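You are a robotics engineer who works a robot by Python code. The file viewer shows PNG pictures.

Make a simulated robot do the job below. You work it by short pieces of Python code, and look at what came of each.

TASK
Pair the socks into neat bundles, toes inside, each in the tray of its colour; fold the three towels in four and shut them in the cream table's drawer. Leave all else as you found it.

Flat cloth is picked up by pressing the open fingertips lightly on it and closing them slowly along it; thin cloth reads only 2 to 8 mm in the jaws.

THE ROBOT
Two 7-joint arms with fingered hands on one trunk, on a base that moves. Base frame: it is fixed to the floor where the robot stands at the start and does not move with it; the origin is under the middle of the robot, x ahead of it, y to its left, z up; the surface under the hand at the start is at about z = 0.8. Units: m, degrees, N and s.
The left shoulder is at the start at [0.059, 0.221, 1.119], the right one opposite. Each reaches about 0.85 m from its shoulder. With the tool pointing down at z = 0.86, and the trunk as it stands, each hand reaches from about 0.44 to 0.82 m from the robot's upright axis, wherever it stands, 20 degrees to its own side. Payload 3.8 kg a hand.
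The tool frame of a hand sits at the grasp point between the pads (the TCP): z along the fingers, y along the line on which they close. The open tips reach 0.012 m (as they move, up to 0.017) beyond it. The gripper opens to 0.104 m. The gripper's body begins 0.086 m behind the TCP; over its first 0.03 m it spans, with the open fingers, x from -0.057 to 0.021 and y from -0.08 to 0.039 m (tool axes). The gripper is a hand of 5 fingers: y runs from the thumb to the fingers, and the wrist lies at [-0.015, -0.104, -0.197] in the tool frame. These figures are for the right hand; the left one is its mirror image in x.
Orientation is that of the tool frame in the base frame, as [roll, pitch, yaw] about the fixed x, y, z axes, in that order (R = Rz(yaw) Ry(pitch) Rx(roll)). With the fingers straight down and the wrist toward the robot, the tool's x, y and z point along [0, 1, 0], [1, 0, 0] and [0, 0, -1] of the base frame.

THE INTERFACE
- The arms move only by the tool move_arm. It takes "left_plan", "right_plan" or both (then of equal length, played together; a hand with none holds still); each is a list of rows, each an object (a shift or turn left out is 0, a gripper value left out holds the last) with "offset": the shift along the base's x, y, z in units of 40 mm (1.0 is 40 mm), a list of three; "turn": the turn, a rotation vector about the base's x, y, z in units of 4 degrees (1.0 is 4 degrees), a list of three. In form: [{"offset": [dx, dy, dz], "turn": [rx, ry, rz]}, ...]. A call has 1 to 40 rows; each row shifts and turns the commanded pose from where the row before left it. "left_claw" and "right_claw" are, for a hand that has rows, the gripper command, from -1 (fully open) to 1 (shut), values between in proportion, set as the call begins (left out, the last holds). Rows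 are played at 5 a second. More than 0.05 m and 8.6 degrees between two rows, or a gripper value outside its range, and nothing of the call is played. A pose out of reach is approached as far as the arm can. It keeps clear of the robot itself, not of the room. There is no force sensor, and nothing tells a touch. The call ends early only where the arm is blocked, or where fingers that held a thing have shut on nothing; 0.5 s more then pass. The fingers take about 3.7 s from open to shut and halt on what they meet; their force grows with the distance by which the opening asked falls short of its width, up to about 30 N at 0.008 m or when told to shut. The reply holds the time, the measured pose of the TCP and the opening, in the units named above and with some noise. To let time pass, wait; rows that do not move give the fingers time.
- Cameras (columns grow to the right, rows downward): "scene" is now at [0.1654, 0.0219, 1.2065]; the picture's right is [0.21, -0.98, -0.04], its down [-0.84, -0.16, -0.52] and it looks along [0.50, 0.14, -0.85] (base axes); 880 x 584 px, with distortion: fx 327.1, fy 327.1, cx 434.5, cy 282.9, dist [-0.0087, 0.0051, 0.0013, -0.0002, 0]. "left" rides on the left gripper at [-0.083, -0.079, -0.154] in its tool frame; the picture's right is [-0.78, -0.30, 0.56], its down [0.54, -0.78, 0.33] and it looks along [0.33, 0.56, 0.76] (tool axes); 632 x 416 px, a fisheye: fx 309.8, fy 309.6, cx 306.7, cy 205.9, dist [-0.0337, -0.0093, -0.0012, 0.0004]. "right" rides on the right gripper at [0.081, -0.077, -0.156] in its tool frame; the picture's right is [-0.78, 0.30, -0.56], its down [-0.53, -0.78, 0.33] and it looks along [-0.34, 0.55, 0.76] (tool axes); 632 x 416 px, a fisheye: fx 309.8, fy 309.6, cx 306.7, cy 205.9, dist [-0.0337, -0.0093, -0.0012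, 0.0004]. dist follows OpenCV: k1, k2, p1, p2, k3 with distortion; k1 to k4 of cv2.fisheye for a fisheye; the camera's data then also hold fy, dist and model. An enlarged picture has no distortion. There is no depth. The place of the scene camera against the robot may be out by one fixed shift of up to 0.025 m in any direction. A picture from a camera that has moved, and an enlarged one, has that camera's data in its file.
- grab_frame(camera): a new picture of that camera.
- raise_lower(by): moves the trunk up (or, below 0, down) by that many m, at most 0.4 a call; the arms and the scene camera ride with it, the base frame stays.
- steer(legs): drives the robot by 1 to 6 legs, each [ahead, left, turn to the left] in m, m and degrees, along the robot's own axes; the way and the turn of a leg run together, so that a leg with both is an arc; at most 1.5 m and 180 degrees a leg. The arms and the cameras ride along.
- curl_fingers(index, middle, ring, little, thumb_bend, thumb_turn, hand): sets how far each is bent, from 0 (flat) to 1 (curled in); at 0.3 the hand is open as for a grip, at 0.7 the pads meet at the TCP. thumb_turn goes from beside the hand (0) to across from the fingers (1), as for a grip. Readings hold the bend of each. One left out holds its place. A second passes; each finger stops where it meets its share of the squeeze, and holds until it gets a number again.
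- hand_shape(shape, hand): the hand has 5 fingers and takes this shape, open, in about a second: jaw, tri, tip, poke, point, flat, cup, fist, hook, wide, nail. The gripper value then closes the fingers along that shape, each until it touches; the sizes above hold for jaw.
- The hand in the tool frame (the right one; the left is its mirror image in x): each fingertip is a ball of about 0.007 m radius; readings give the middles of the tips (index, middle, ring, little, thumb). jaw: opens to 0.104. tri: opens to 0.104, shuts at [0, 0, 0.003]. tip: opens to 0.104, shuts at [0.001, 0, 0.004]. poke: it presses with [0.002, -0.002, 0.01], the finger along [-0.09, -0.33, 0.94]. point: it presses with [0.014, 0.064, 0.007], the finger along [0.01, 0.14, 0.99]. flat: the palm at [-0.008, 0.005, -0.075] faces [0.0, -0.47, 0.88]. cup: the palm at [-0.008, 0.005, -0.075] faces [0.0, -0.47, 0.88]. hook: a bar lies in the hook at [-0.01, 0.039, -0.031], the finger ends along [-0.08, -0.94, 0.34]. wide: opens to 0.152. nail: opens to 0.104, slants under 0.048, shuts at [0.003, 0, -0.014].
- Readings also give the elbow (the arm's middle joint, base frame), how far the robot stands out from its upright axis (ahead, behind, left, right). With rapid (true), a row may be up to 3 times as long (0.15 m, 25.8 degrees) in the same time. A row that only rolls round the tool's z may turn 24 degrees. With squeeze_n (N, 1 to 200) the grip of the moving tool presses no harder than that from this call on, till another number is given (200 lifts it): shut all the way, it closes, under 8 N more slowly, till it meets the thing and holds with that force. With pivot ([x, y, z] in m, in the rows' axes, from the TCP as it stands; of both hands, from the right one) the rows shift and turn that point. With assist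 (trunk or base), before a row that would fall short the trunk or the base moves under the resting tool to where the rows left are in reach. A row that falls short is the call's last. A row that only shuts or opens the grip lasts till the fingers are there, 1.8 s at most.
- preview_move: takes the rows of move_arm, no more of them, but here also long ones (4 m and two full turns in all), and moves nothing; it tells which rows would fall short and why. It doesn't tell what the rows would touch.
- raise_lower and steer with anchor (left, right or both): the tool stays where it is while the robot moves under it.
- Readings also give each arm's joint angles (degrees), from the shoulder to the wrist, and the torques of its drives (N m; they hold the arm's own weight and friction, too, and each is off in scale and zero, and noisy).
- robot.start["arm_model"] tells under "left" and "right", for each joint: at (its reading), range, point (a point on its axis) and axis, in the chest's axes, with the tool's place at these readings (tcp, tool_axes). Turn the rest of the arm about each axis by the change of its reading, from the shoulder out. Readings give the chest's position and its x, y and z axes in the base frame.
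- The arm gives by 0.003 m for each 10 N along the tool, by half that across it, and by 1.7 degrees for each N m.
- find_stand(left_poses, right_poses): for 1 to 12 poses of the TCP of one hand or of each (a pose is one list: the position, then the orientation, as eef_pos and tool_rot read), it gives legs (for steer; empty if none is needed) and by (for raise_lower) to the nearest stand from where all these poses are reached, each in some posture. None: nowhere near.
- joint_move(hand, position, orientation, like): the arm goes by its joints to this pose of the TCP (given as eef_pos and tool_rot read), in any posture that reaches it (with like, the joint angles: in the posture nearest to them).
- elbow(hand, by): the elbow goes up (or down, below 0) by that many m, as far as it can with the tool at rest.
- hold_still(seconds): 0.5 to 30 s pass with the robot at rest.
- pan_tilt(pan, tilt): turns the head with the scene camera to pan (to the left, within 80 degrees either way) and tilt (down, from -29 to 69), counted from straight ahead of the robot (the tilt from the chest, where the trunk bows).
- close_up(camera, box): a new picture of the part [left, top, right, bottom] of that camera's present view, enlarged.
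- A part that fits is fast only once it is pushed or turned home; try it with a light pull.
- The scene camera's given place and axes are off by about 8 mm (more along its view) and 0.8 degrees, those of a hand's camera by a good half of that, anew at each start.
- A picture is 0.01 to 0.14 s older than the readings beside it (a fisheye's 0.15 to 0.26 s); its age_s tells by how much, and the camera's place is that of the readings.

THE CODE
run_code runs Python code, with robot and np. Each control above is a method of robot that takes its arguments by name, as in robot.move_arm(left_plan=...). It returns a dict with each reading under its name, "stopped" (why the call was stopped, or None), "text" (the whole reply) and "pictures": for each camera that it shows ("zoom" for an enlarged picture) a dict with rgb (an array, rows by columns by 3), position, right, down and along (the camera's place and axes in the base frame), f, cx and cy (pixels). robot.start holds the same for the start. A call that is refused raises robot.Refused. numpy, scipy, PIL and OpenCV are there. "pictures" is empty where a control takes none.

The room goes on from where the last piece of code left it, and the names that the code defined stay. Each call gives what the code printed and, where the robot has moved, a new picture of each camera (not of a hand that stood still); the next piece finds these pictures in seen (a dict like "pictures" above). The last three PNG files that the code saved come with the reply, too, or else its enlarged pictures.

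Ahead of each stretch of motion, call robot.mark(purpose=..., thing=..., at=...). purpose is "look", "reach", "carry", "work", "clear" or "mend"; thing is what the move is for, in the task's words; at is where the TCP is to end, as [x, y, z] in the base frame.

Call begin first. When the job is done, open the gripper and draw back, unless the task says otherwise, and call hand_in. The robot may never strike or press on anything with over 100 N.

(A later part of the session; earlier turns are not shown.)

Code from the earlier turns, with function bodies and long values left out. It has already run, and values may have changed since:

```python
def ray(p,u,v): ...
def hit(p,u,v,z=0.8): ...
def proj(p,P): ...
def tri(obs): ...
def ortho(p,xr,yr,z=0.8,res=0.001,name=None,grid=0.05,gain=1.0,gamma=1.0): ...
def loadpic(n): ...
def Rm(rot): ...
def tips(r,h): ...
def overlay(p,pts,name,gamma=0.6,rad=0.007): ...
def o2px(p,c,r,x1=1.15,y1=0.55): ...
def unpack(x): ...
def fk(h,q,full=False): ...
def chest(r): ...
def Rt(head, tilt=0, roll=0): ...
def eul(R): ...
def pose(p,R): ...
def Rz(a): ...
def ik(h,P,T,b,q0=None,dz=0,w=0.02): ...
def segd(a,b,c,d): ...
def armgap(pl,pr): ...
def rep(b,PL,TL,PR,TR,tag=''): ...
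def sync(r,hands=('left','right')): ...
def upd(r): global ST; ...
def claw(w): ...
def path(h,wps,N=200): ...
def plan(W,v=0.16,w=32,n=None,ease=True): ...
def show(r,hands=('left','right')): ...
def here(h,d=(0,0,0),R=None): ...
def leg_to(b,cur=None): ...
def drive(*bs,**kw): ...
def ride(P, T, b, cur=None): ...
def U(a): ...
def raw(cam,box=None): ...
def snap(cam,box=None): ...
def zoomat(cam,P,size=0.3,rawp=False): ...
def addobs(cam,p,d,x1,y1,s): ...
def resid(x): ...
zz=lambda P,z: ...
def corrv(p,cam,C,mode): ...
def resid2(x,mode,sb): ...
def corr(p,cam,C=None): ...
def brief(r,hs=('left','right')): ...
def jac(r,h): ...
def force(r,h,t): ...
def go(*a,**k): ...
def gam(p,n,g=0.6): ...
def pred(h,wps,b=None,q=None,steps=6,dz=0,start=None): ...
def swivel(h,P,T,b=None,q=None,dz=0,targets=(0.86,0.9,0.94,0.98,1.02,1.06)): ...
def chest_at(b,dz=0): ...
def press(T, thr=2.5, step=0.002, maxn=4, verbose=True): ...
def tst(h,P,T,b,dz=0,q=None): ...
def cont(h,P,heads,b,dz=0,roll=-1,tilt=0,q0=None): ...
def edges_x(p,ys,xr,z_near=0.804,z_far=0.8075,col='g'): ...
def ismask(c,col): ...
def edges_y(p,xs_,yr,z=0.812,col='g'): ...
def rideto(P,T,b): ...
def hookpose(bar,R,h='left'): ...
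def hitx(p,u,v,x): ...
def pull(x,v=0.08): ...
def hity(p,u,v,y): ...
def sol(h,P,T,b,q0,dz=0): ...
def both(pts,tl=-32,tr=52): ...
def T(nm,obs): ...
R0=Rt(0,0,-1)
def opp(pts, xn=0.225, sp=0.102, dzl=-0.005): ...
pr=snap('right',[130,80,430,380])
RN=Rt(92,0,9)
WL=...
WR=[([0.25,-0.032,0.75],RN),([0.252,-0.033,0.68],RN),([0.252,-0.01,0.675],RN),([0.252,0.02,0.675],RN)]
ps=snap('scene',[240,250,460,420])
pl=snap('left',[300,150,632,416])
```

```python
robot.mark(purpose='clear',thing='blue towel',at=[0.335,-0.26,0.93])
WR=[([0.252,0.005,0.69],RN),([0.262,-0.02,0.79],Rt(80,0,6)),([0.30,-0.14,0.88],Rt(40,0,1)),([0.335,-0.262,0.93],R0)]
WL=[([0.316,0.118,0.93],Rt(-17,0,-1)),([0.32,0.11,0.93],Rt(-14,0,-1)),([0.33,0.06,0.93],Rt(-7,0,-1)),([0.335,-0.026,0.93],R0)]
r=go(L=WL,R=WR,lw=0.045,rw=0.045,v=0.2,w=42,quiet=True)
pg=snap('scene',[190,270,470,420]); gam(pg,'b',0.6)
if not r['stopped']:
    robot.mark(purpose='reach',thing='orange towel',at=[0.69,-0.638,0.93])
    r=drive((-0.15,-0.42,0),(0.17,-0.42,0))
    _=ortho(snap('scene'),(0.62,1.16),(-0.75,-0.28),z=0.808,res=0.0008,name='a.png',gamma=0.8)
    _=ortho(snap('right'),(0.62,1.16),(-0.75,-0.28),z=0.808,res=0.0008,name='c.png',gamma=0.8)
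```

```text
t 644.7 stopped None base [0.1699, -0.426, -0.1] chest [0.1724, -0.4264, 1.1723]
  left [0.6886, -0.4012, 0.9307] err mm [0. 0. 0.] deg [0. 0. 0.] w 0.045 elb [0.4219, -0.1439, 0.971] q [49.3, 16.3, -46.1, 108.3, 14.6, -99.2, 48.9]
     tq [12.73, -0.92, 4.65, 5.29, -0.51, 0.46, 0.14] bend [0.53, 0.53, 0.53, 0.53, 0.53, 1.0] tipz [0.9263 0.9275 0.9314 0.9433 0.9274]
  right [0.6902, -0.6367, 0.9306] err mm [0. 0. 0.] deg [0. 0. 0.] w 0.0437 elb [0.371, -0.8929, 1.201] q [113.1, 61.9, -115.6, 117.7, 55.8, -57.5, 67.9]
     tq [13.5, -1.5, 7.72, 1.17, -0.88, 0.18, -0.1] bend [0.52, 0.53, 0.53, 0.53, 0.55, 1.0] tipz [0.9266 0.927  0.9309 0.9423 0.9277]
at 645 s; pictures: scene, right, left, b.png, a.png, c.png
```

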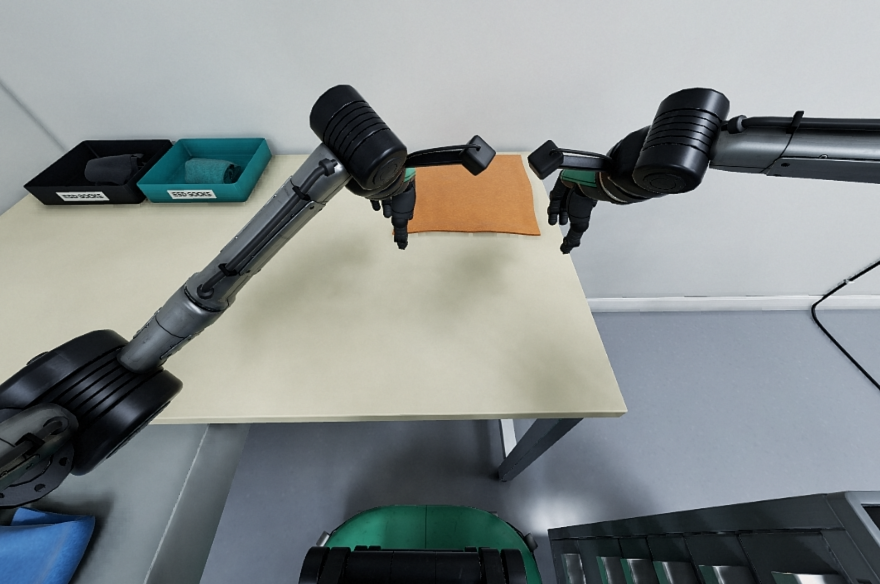

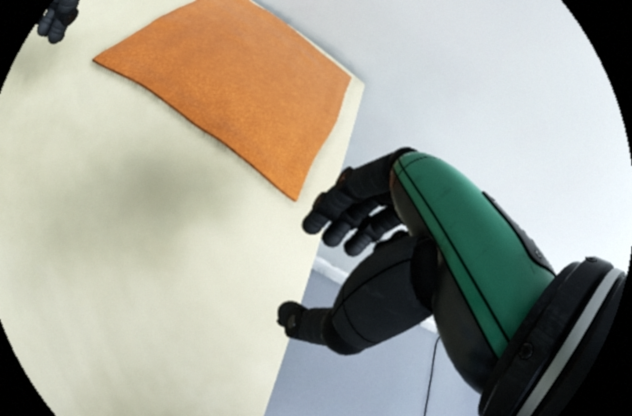

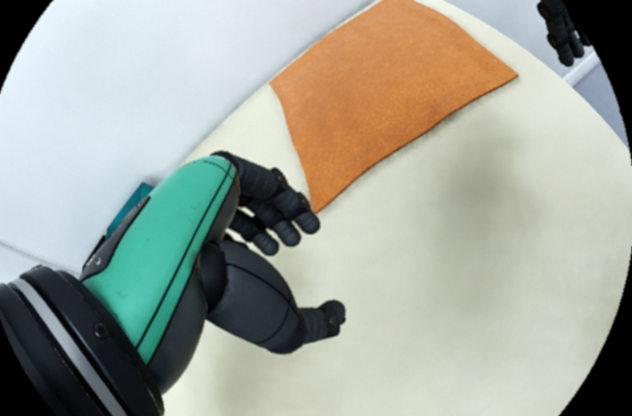

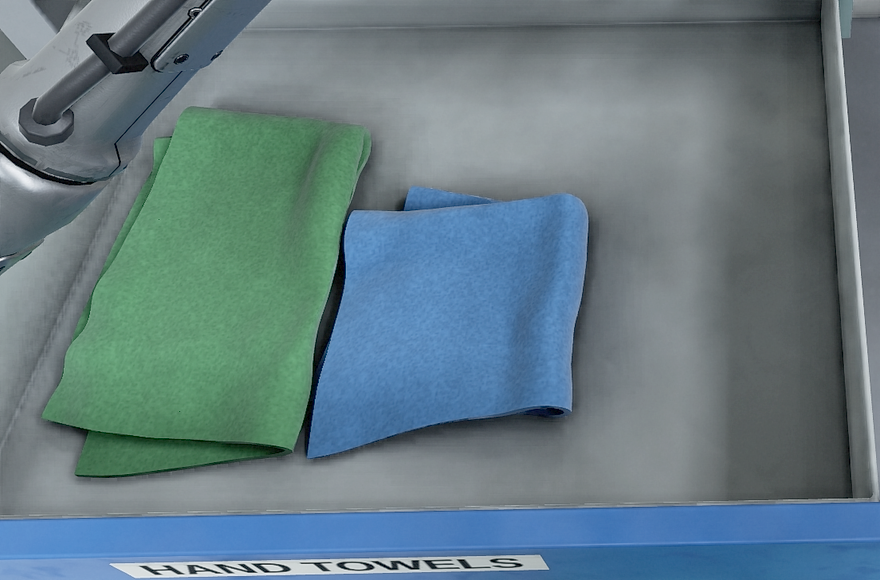

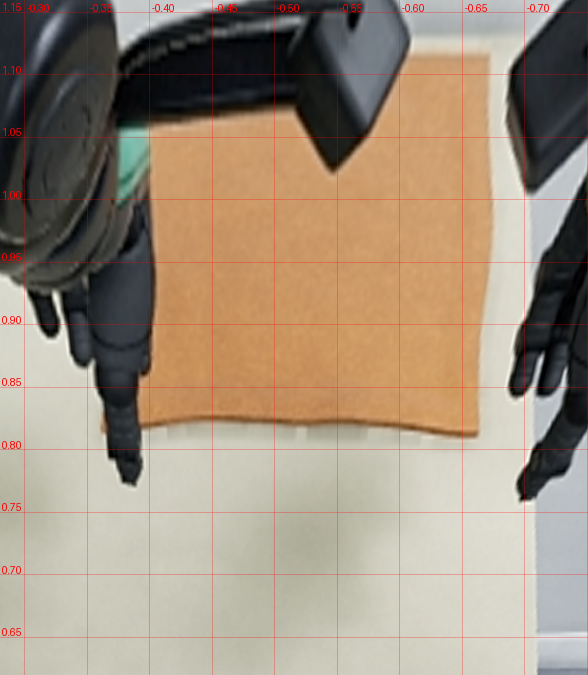

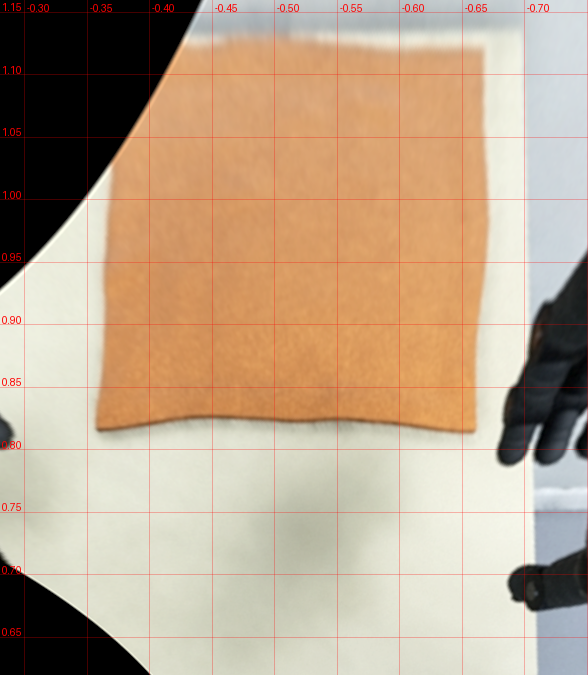

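```python
yl,yr=-0.398,-0.634
WL=[([0.85,yl,0.86],R0),([0.858,yl,0.811],R0),([0.69,yl,0.811],R0),([0.795,yl,0.811],R0),([0.76,-0.38,0.92],R0),([0.615,-0.283,0.98],Rt(0,0,-6)),([0.62,-0.283,0.96],Rt(0,0,-4)),([0.76,-0.283,0.824],Rt(0,0,5)),([0.765,-0.40,0.87],Rt(-90,0,-1)),([0.765,-0.40,0.813],Rt(-90,0,-1))]
WR=[([0.85,yr,0.86],R0),([0.858,yr,0.816],R0),([0.69,yr,0.816],R0),([0.795,yr,0.816],R0),([0.76,-0.62,0.92],R0),([0.615,-0.529,0.985],Rt(0,0,-6)),([0.62,-0.529,0.965],Rt(0,0,-4)),([0.76,-0.529,0.829],Rt(0,0,5)),([0.665,-0.41,0.87],Rt(90,0,-1)),([0.665,-0.41,0.818],Rt(90,0,-1))]
pred('left',WL);pred('right',WR)
r=go(L=WL[:2],R=WR[:2],dry=True)
```

```text
left [ 0.85  -0.398  0.86 ] err 0.0 q [ 63.   4. -46.  58.  16. -69.  38.] elbow [ 0.466 -0.207  1.02 ] minz 0.975
left [ 0.858 -0.398  0.811] err 0.0 q [ 62.   1. -47.  49.  15. -61.  38.] elbow [ 0.463 -0.222  1.017] minz 1.017
left [ 0.69  -0.398  0.811] err 0.0 q [ 39.  19. -50. 101.   7. -83.  52.] elbow [ 0.379 -0.133  0.938] minz 0.938
left [ 0.795 -0.398  0.811] err 0.0 q [ 51.  10. -48.  74.  12. -71.  44.] elbow [ 0.431 -0.178  0.975] minz 0.942
left [ 0.76 -0.38  0.92] err 0.0 q [ 54.  15. -44.  93.  17. -89.  43.] elbow [ 0.438 -0.149  0.989] minz 0.976
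left [ 0.615 -0.283  0.98 ] err 0.0 q [  37.   38.  -29.  137.   25. -103.   47.] elbow [ 0.354 -0.039  0.972] minz 0.971
left [ 0.62  -0.283  0.96 ] err 0.0 q [  35.   38.  -30.  134.   24. -101.   46.] elbow [ 0.349 -0.039  0.969] minz 0.969
left [ 0.76  -0.283  0.824] err 0.0 q [ 44.  25. -38.  89.  23. -78.  34.] elbow [ 0.397 -0.1    0.966] minz 0.962
left [ 0.765 -0.4    0.87 ] err 0.0 q [ 65.   9. -39.  52.  72. -83. -66.] elbow [ 0.473 -0.178  1.035] minz 0.971
left [ 0.765 -0.4    0.813] err 0.0 q [ 63.   7. -40.  45.  72. -78. -72.] elbow [ 0.468 -0.189  1.024] minz 1.024
right [ 0.85  -0.634  0.86 ] err 0.0 q [  99.   35. -113.   70.   68.  -41.   51.] elbow [ 0.467 -0.793  1.164] minz 1.164
right [ 0.858 -0.634  0.816] err 0.0 q [  93.   31. -114.   63.   68.  -36.   51.] elbow [ 0.474 -0.775  1.14 ] minz 1.140
right [ 0.69  -0.634  0.816] err 0.0 q [  97.   57. -117.  111.   38.  -50.   79.] elbow [ 0.393 -0.878  1.154] minz 1.147
right [ 0.795 -0.634  0.816] err 0.0 q [  96.   42. -115.   84.   53.  -41.   66.] elbow [ 0.446 -0.824  1.151] minz 1.151
right [ 0.76 -0.62  0.92] err 0.0 q [ 107.   50. -112.  100.   60.  -54.   64.] elbow [ 0.419 -0.853  1.195] minz 1.159
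right [ 0.615 -0.529  0.985] err 0.0 q [ 115.   51. -107.  134.   52.  -76.   90.] elbow [ 0.408 -0.858  1.224] minz 1.200
right [ 0.62  -0.529  0.965] err 0.0 q [ 113.   50. -109.  132.   52.  -75.   90.] elbow [ 0.413 -0.855  1.217] minz 1.217
right [ 0.76  -0.529  0.829] err 0.0 q [  97.   31. -112.   87.   58.  -53.   72.] elbow [ 0.475 -0.777  1.157] minz 1.157
right [ 0.665 -0.41   0.87 ] err 0.0 q [ 88.  30. -94.  85. 109. -51. -45.] elbow [ 0.475 -0.769  1.123] minz 1.123
right [ 0.665 -0.41   0.818] err 0.0 q [ 82.  28. -96.  81. 108. -47. -50.] elbow [ 0.474 -0.76   1.098] minz 1.098
10 rows; every row is in reach
left fingertips at the last pose, as now bent (base frame): [[0.889, -0.403, 0.807], [0.888, -0.386, 0.807], [0.889, -0.37, 0.811], [0.89, -0.354, 0.823], [0.829, -0.397, 0.807]]
right fingertips at the last pose, as now bent (base frame): [[0.889, -0.628, 0.812], [0.888, -0.645, 0.812], [0.889, -0.661, 0.816], [0.891, -0.676, 0.828], [0.828, -0.634, 0.812]]
at 645 s; pictures: scene
```

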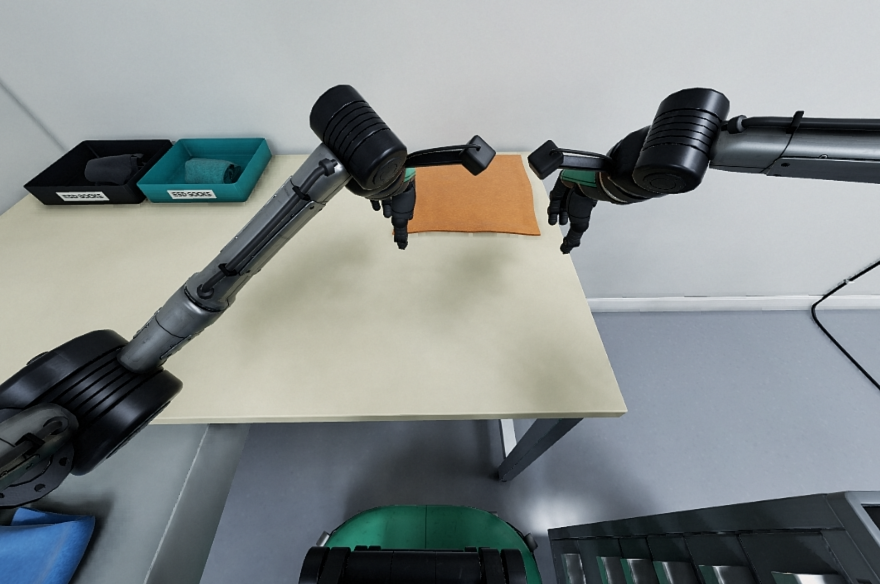

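```python
robot.mark(purpose='reach',thing='orange towel',at=[0.861,yr,0.816])
r=go(L=[([0.82,yl,0.875],R0),([0.861,yl,0.828],R0)],R=[([0.82,yr,0.878],R0),([0.861,yr,0.832],R0)],v=0.17,quiet=True)
r=press({'left':([0.861,yl,0.811],R0),'right':([0.861,yr,0.816],R0)},thr=2.0,maxn=3)
brief(r,['left','right'])
```

```text
press {'left': (0.811, 2.8, 0.8), 'right': (0.816, 3.8, 1.5)}
l cmdz 0.8110 z 0.8118 rot [-0.3  0.1 -0. ] w 0.0453 tq [15.94, -1.38, 2.46, 5.74, -0.25, 0.31, 0.09] tipz [0.005, 0.0038, -0.0001, -0.0119, 0.0027]
r cmdz 0.8160 z 0.8175 rot [ 0.2 -0.2 -0.1] w 0.0443 tq [17.67, 0.17, 4.86, 0.57, -0.42, 0.1, -0.14] tipz [0.0045, 0.0035, 0.0003, -0.0111, 0.0034]
at 648 s; pictures: scene, right, left
```

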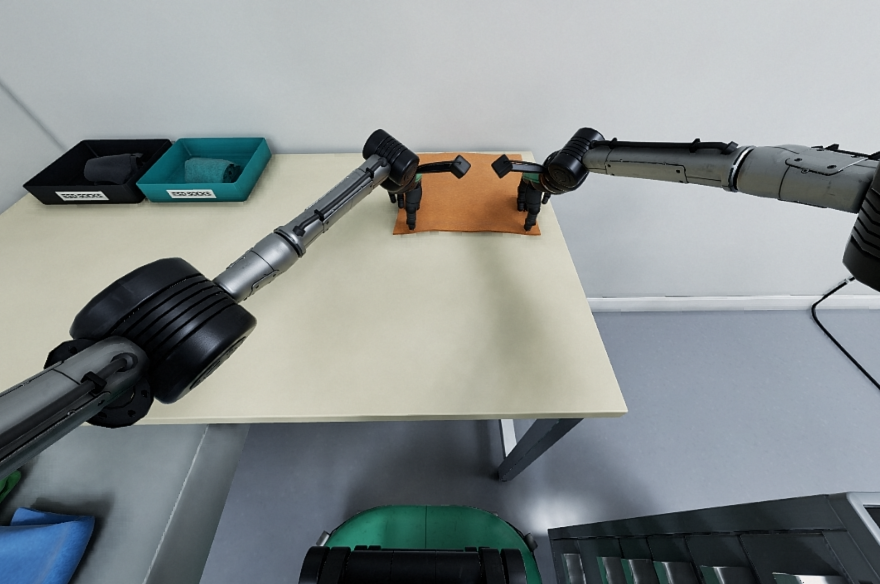

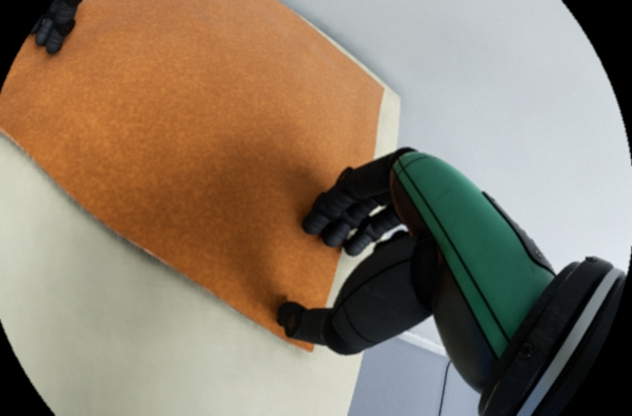

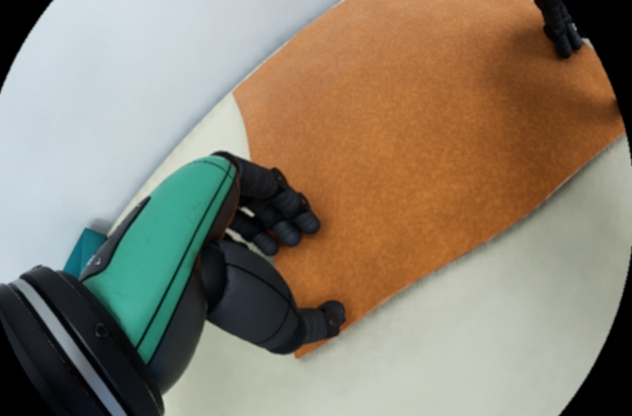

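```python
robot.mark(purpose='carry',thing='orange towel',at=[0.69,yr,0.816])
r=go(L=[([0.69,yl,0.8102],R0)],R=[([0.69,yr,0.816],R0)],v=0.09,quiet=True)
brief(r,['left','right'])
ps=snap('scene',[360,150,600,320]); gam(ps,'b',0.8)
_=ortho(ps,(0.60,1.02),(-0.72,-0.3),z=0.808,res=0.0006,name='a.png',gamma=0.8)
```

```text
l cmdz 0.8102 z 0.8111 rot [0.  0.  0.2] w 0.0465 tq [10.75, -1.0, 3.35, 5.22, -0.02, 0.02, 0.03] tipz [0.005, 0.0038, -0.0001, -0.0119, 0.0032]
r cmdz 0.8160 z 0.8175 rot [ 0.1 -0.3 -0. ] w 0.0465 tq [11.94, -0.42, 5.85, 2.63, -0.38, -0.11, -0.11] tipz [0.0045, 0.0045, 0.0003, -0.0111, 0.0019]
at 651 s; pictures: scene, right, left, b.png, a.png
```

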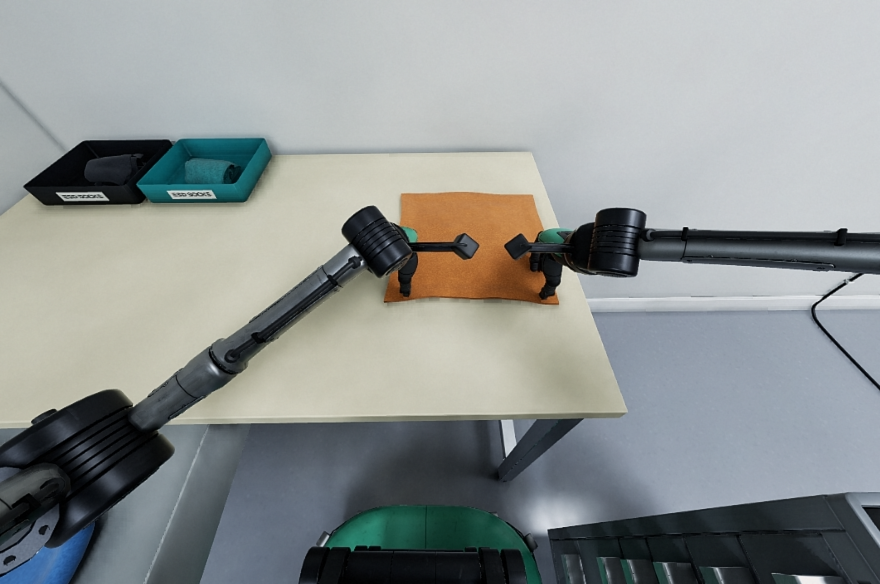

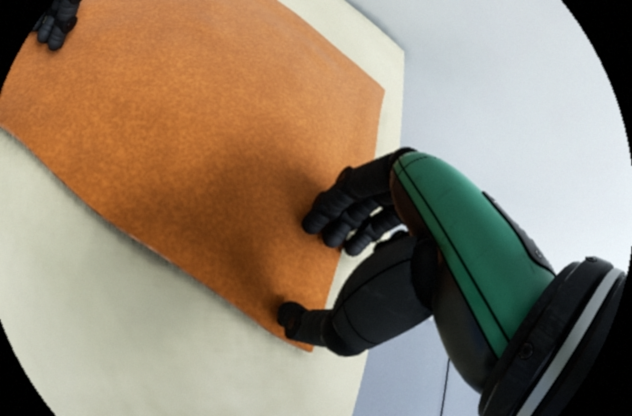

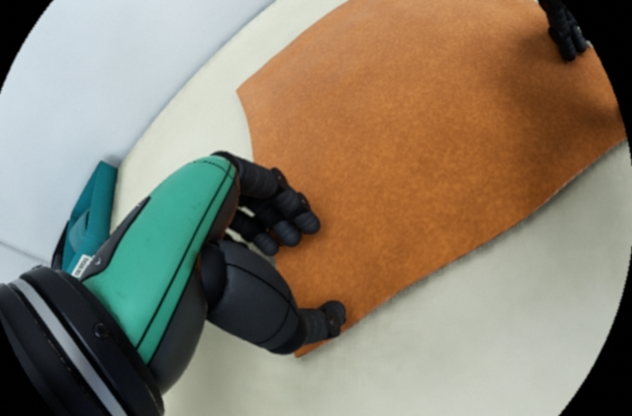

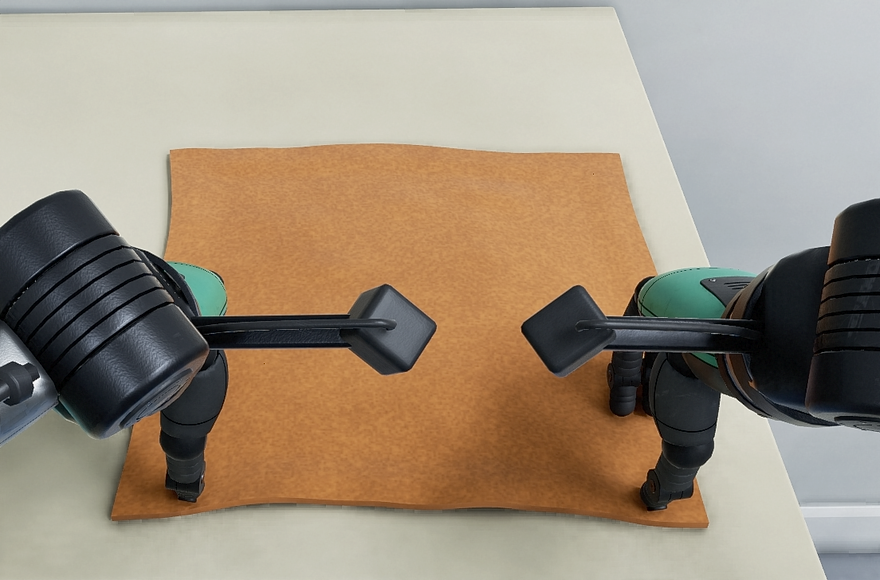

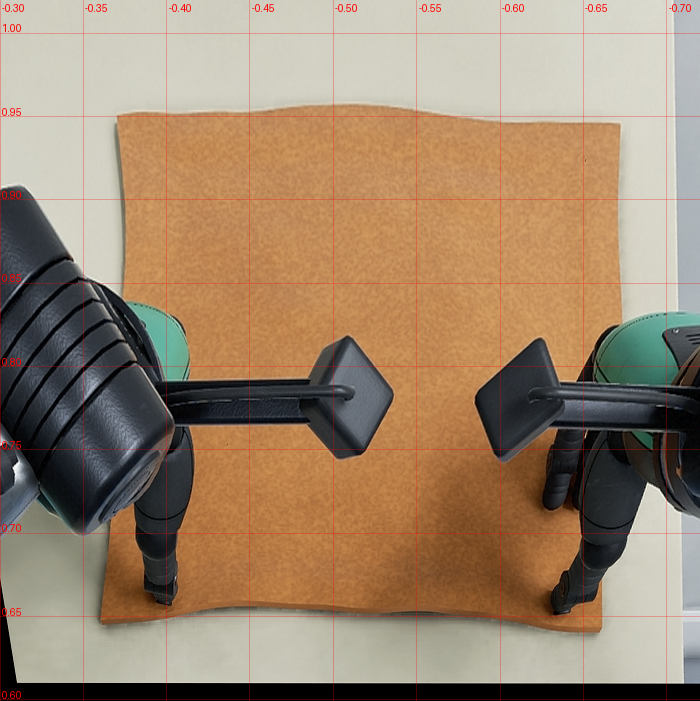

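```python
R1=Rt(-1,0,-1)
PL=np.array([0.797,-0.399]);PR=np.array([0.792,-0.644])
robot.mark(purpose='reach',thing='orange towel',at=[0.792,-0.644,0.815])
r=go(L=[([0.695,yl,0.828],R0),([0.745,-0.399,0.84],R1),([*PL,0.826],R1)],R=[([0.695,yr,0.833],R0),([0.742,-0.64,0.845],R1),([*PR,0.831],R1)],v=0.12,quiet=True)
r=press({'left':([*PL,0.8095],R1),'right':([*PR,0.815],R1)},thr=2.5,maxn=2)
r=go(L=[here('left',[0,0,0.0005])],R=[here('right',[0,0,0.0005])],lw=0,rw=0,n=11,quiet=True)
brief(r,['left','right'])
pl=snap('left',[200,150,450,400]); gam(pl,'b',0.7)
pr=snap('right',[180,150,430,400]); gam(pr,'c',0.7)
ps=snap('scene',[360,150,600,320]);_=ortho(ps,(0.60,1.02),(-0.72,-0.3),z=0.808,res=0.0006,name='a.png',gamma=0.8)
```

```text
press {'left': (0.8095, 3.3, 1.6), 'right': (0.815, 4.4, 2.9)}
l cmdz 0.8100 z 0.8116 rot [-0.1 -0.1  0.2] w 0.0 tq [13.3, -1.13, 3.08, 4.93, -0.21, 0.2, 0.05] tipz [0.0036, 0.0032, 0.0007, -0.012, 0.0034]
r cmdz 0.8155 z 0.8183 rot [ 0.3 -0.1  0.2] w 0.0 tq [14.88, 0.36, 5.35, 0.29, -0.61, -0.22, -0.2] tipz [0.004, 0.0045, -0.0001, -0.0117, 0.0044]
at 659 s; pictures: scene, right, left, b.png, c.png, a.png
```

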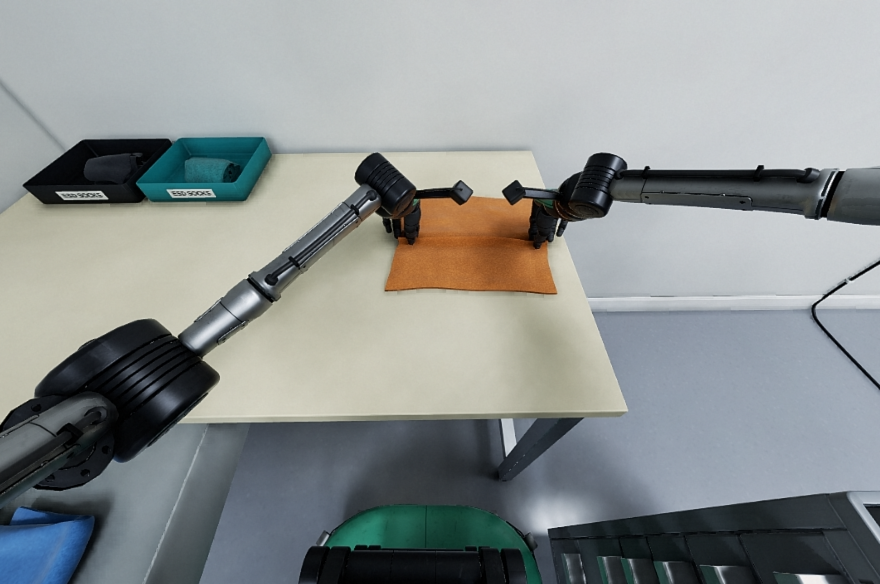

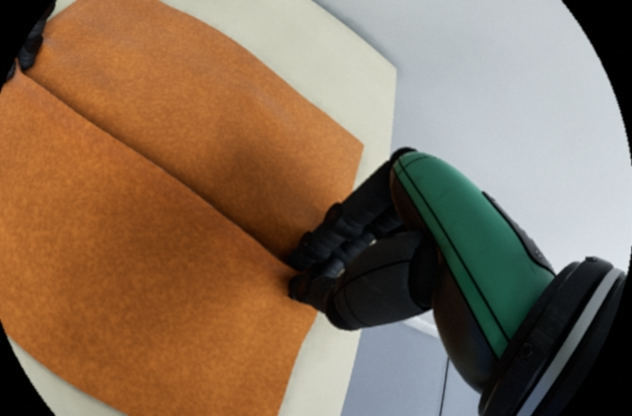

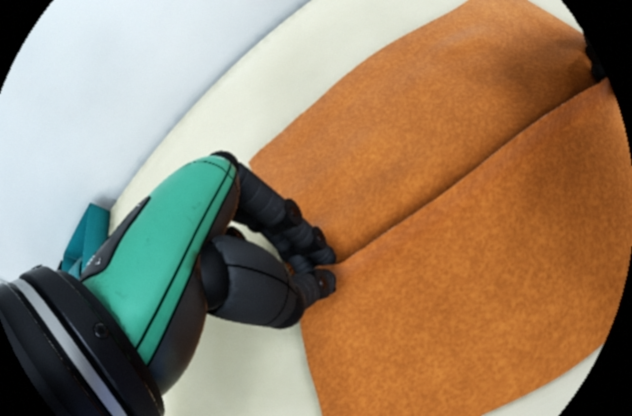

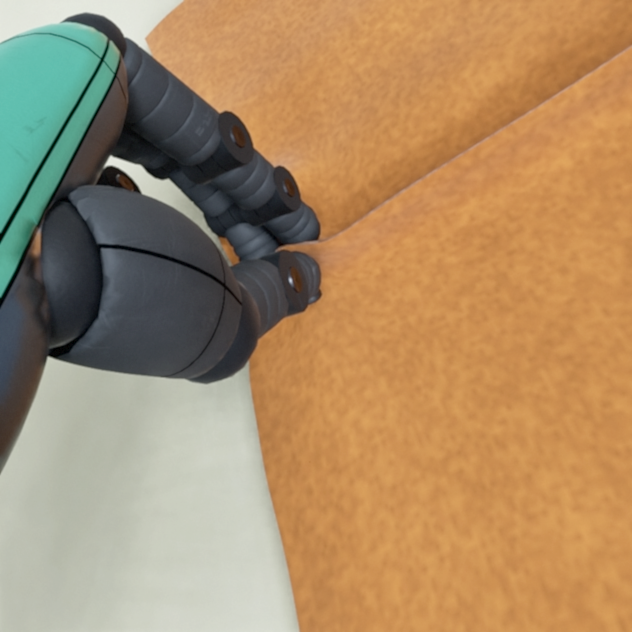

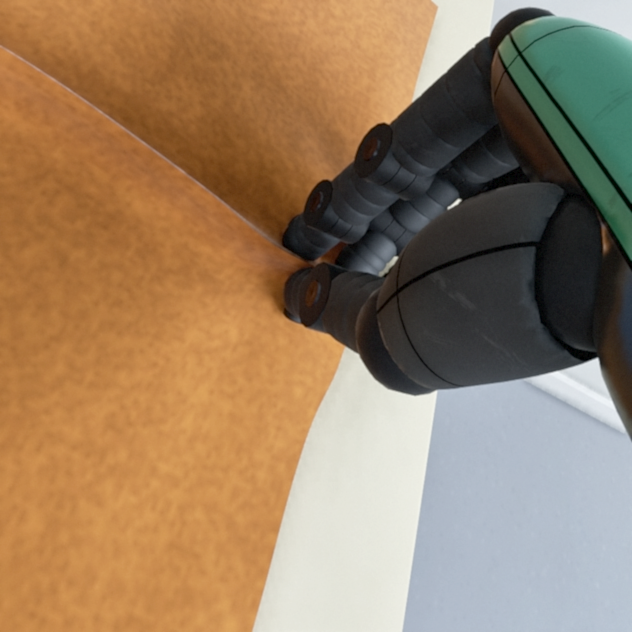

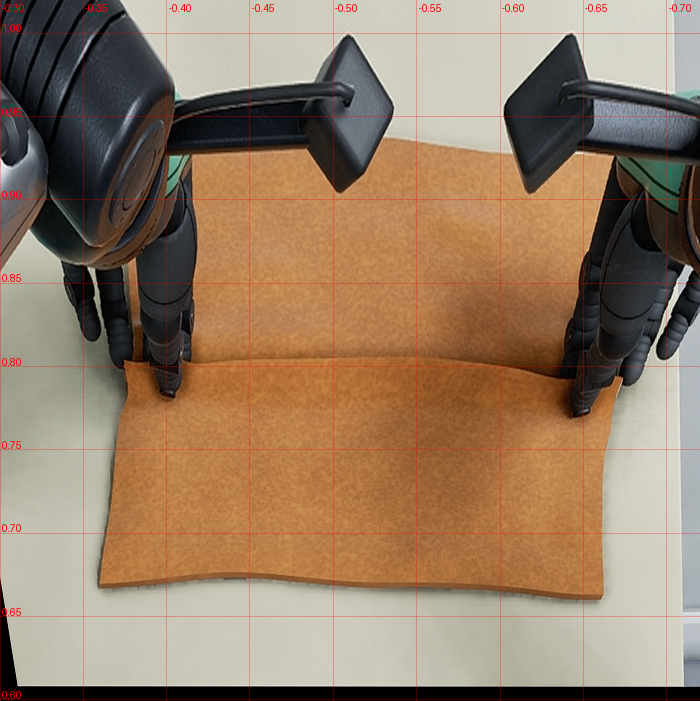

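```python
robot.mark(purpose='work',thing='orange towel',at=[0.617,-0.529,0.985])
yl,yr=-0.283,-0.529
r=go(L=[([0.795,-0.398,0.85],R1),([0.775,-0.388,0.925],R1),([0.71,-0.345,0.975],Rt(0,0,-3)),([0.617,yl,0.98],Rt(0,0,-5))],R=[([0.79,-0.643,0.855],R1),([0.771,-0.633,0.93],R1),([0.708,-0.591,0.98],Rt(0,0,-3)),([0.617,yr,0.985],Rt(0,0,-5))],v=0.13)
ps=snap('scene',[240,160,600,400]); gam(ps,'a',0.8)
```

```text
t 662.7 stopped None base [0.1701, -0.426, -0.1] chest [0.1738, -0.4266, 1.1724]
  left [0.6171, -0.2821, 0.9792] err mm [ 0.1  0.9 -0.8] deg [ 0.2  0.1 -0.2] w 0.0 elb [0.3579, -0.041, 0.972] q [37.1, 36.9, -29.0, 135.9, 25.4, -104.0, 46.0]
     tq [10.49, 2.87, 4.93, 3.27, -0.58, 0.19, 0.01] bend [0.7, 0.71, 0.72, 0.72, 0.69, 1.0] tipz [0.976  0.9763 0.9786 0.9915 0.975 ]
  right [0.6174, -0.5287, 0.9839] err mm [ 0.4  0.3 -1.1] deg [ 0.2  0.3 -0.2] w 0.0 elb [0.41, -0.8548, 1.2351] q [118.4, 50.4, -110.3, 133.2, 55.0, -74.4, 90.3]
     tq [13.34, -0.48, 6.88, -0.18, -0.93, -0.34, -0.25] bend [0.7, 0.71, 0.72, 0.72, 0.68, 1.0] tipz [0.9802 0.9796 0.9839 0.9956 0.9785]
at 663 s; pictures: scene, right, left, a.png
```

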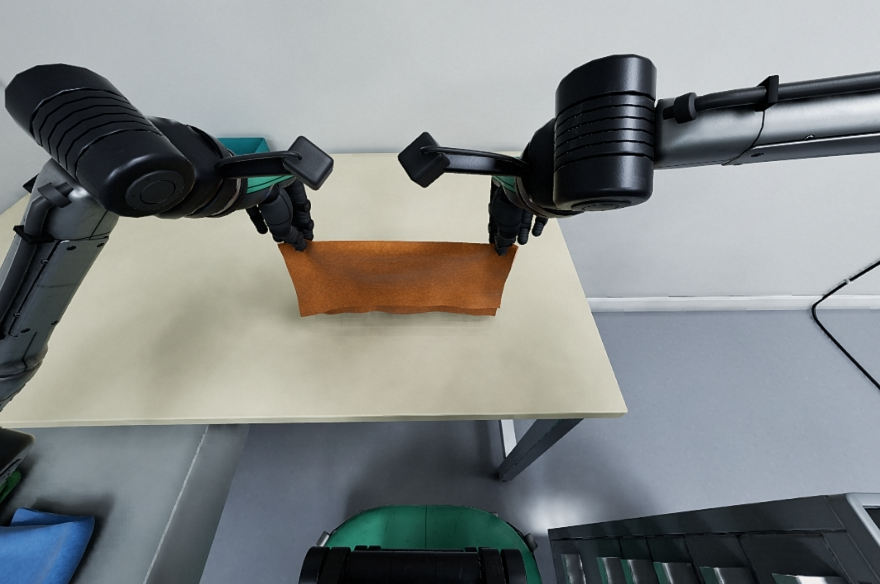

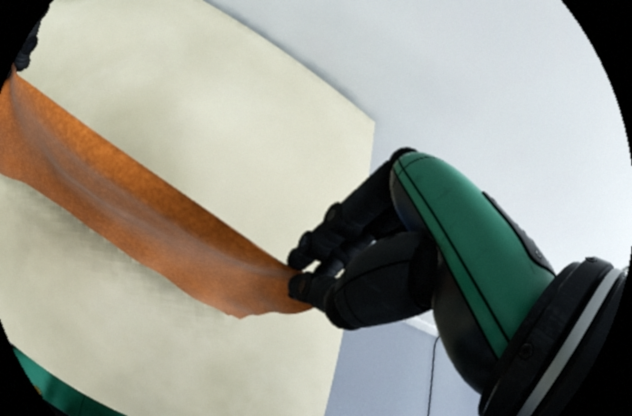

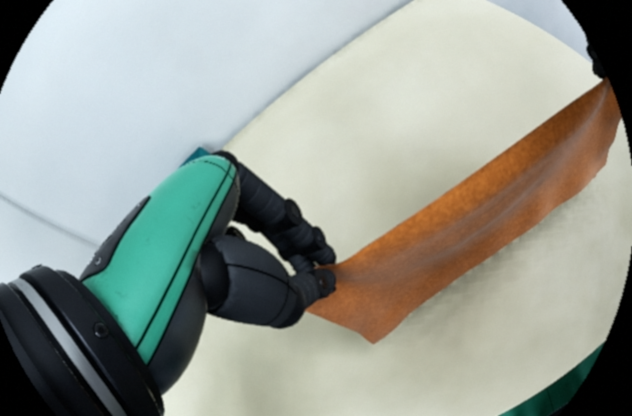

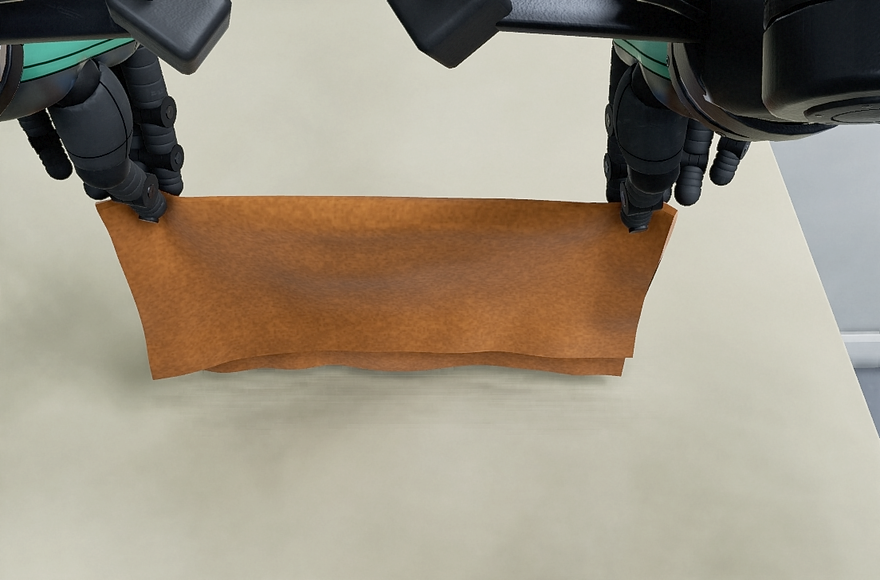

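```python
pL=snap('left');pR=snap('right');pz=snap('right',[150,240,330,350]);gam(pz,'c',0.6)
T('near left',[(ps,153,379),(pL,373,344)])
for nm,u,v in [('near right',632,357),('far right',621,376)]:
    print(nm,[np.round(hitx(ps,u,v,x),3) for x in (0.60,0.61,0.62)],[np.round(proj(pz,hitx(ps,u,v,x))[0]) for x in (0.60,0.61,0.62)])
```

```text
near left [ 0.582 -0.253  0.862] [0.1 0.1]
near right [array([ 0.6  , -0.546,  0.859]), array([ 0.61 , -0.55 ,  0.844]), array([ 0.62 , -0.553,  0.829])] [array([351., 372.]), array([354., 350.]), array([356., 330.])]
far right [array([ 0.6  , -0.542,  0.837]), array([ 0.61 , -0.546,  0.822]), array([ 0.62 , -0.549,  0.806])] [array([313., 374.]), array([316., 353.]), array([320., 334.])]
at 664 s; pictures: c.png
```

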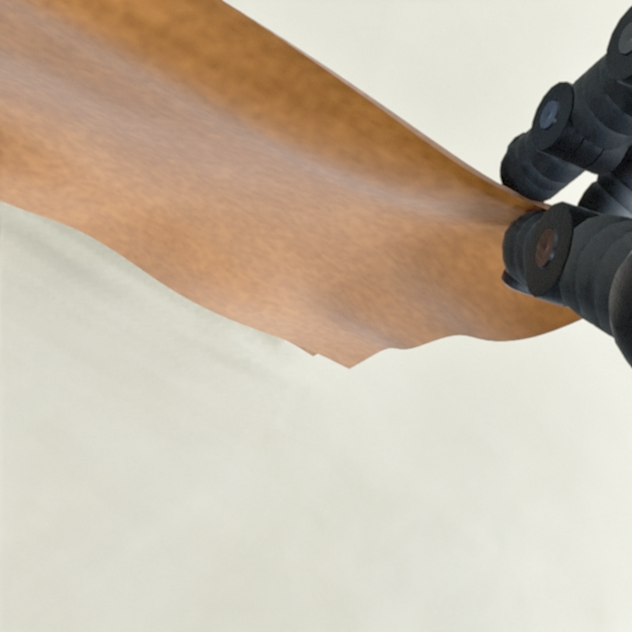

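```python
robot.mark(purpose='work',thing='orange towel',at=[0.753,-0.529,0.829])
P=[(0.629,0.963,-3),(0.651,0.93,0),(0.70,0.875,3),(0.753,0.829,5)]
r=go(L=[([x,yl,z-0.005],Rt(0,0,a)) for x,z,a in P],R=[([x,yr,z],Rt(0,0,a)) for x,z,a in P],v=0.10)
ps=snap('scene',[290,200,550,360]); gam(ps,'b',0.8)
_=ortho(ps,(0.56,0.82),(-0.60,-0.2),z=0.81,res=0.0005,name='a.png',gamma=0.7)
pr=snap('right',[0,150,400,416]); gam(pr,'c',0.7)
```

```text
t 667.3 stopped None base [0.1701, -0.426, -0.1] chest [0.1738, -0.4263, 1.1725]
  left [0.7532, -0.2823, 0.8236] err mm [ 0.2  0.7 -0.4] deg [-0.1  0.1 -0.1] w 0.0 elb [0.392, -0.098, 0.9619] q [42.8, 25.1, -37.1, 90.9, 22.8, -79.3, 34.2]
     tq [13.7, 2.21, 4.83, 5.96, -0.5, 0.38, 0.09] bend [0.7, 0.71, 0.72, 0.72, 0.69, 1.0] tipz [0.8196 0.8202 0.8228 0.8355 0.8211]
  right [0.7542, -0.5283, 0.8283] err mm [ 1.2  0.7 -0.7] deg [0.1 0.2 0. ] w 0.0 elb [0.4759, -0.7781, 1.165] q [98.8, 31.6, -114.7, 88.9, 58.8, -52.5, 73.9]
     tq [17.58, 0.72, 6.89, 0.76, -0.82, -0.15, -0.17] bend [0.7, 0.71, 0.72, 0.72, 0.68, 1.0] tipz [0.8242 0.8236 0.8284 0.8397 0.825 ]
at 667 s; pictures: scene, right, left, b.png, a.png, c.png
```

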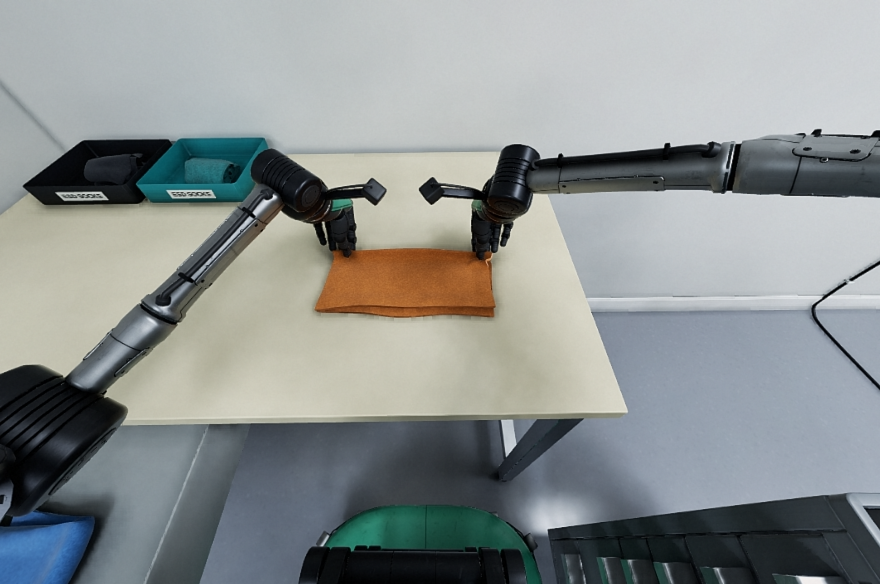

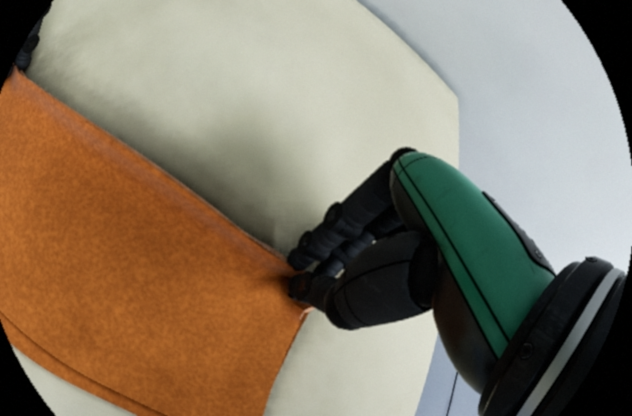

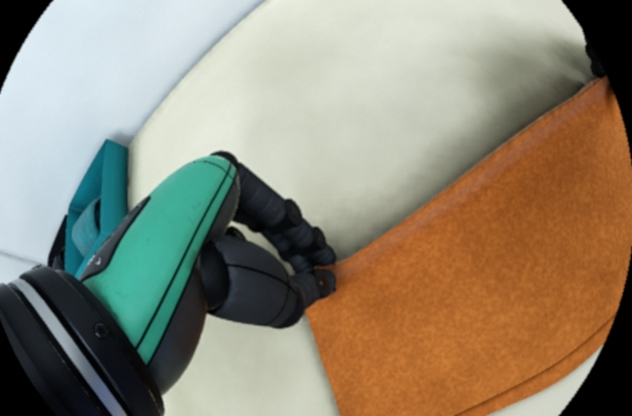

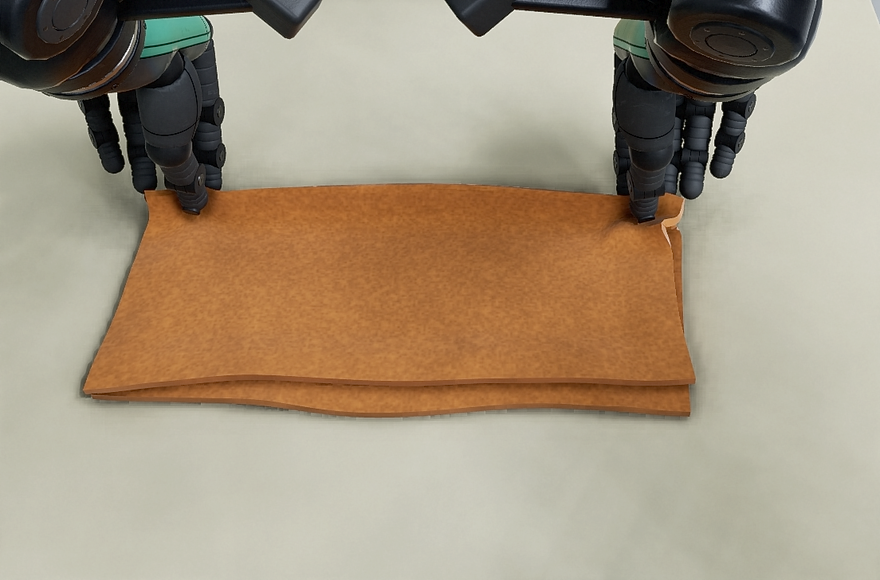

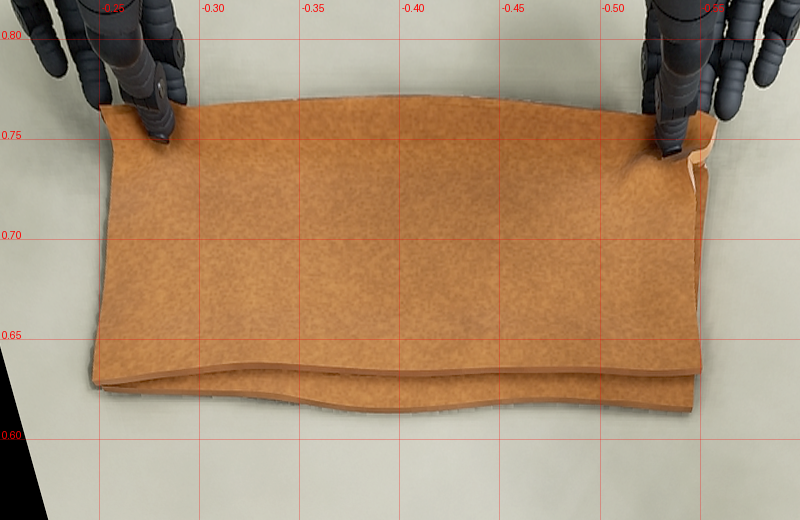

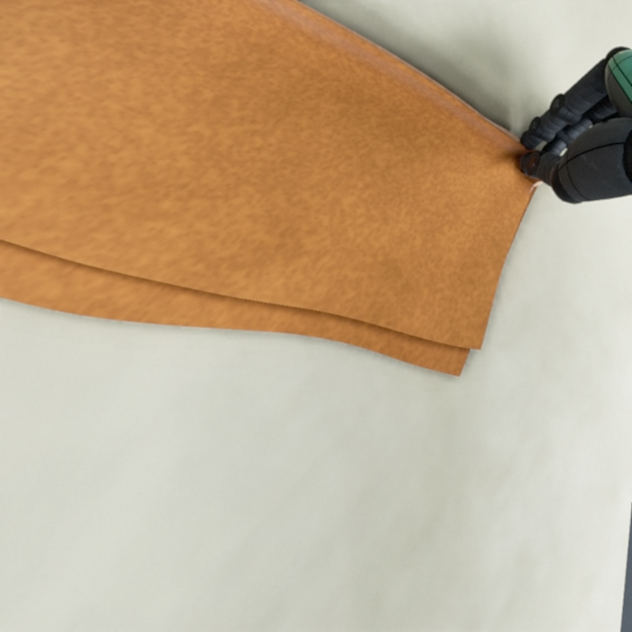

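```python
robot.mark(purpose='clear',thing='orange towel',at=[0.767,yr,0.832])
r=go(L=[([0.767,yl,0.827],Rt(0,0,4))],R=[([0.767,yr,0.832],Rt(0,0,4))],lw=0.035,rw=0.035,n=6,quiet=True)
ps=snap('scene',[290,200,550,360]); gam(ps,'b',0.8)
_=ortho(ps,(0.56,0.82),(-0.60,-0.2),z=0.812,res=0.0005,name='a.png',gamma=0.7)
```

```text
at 669 s; pictures: scene, right, left, b.png, a.png
```

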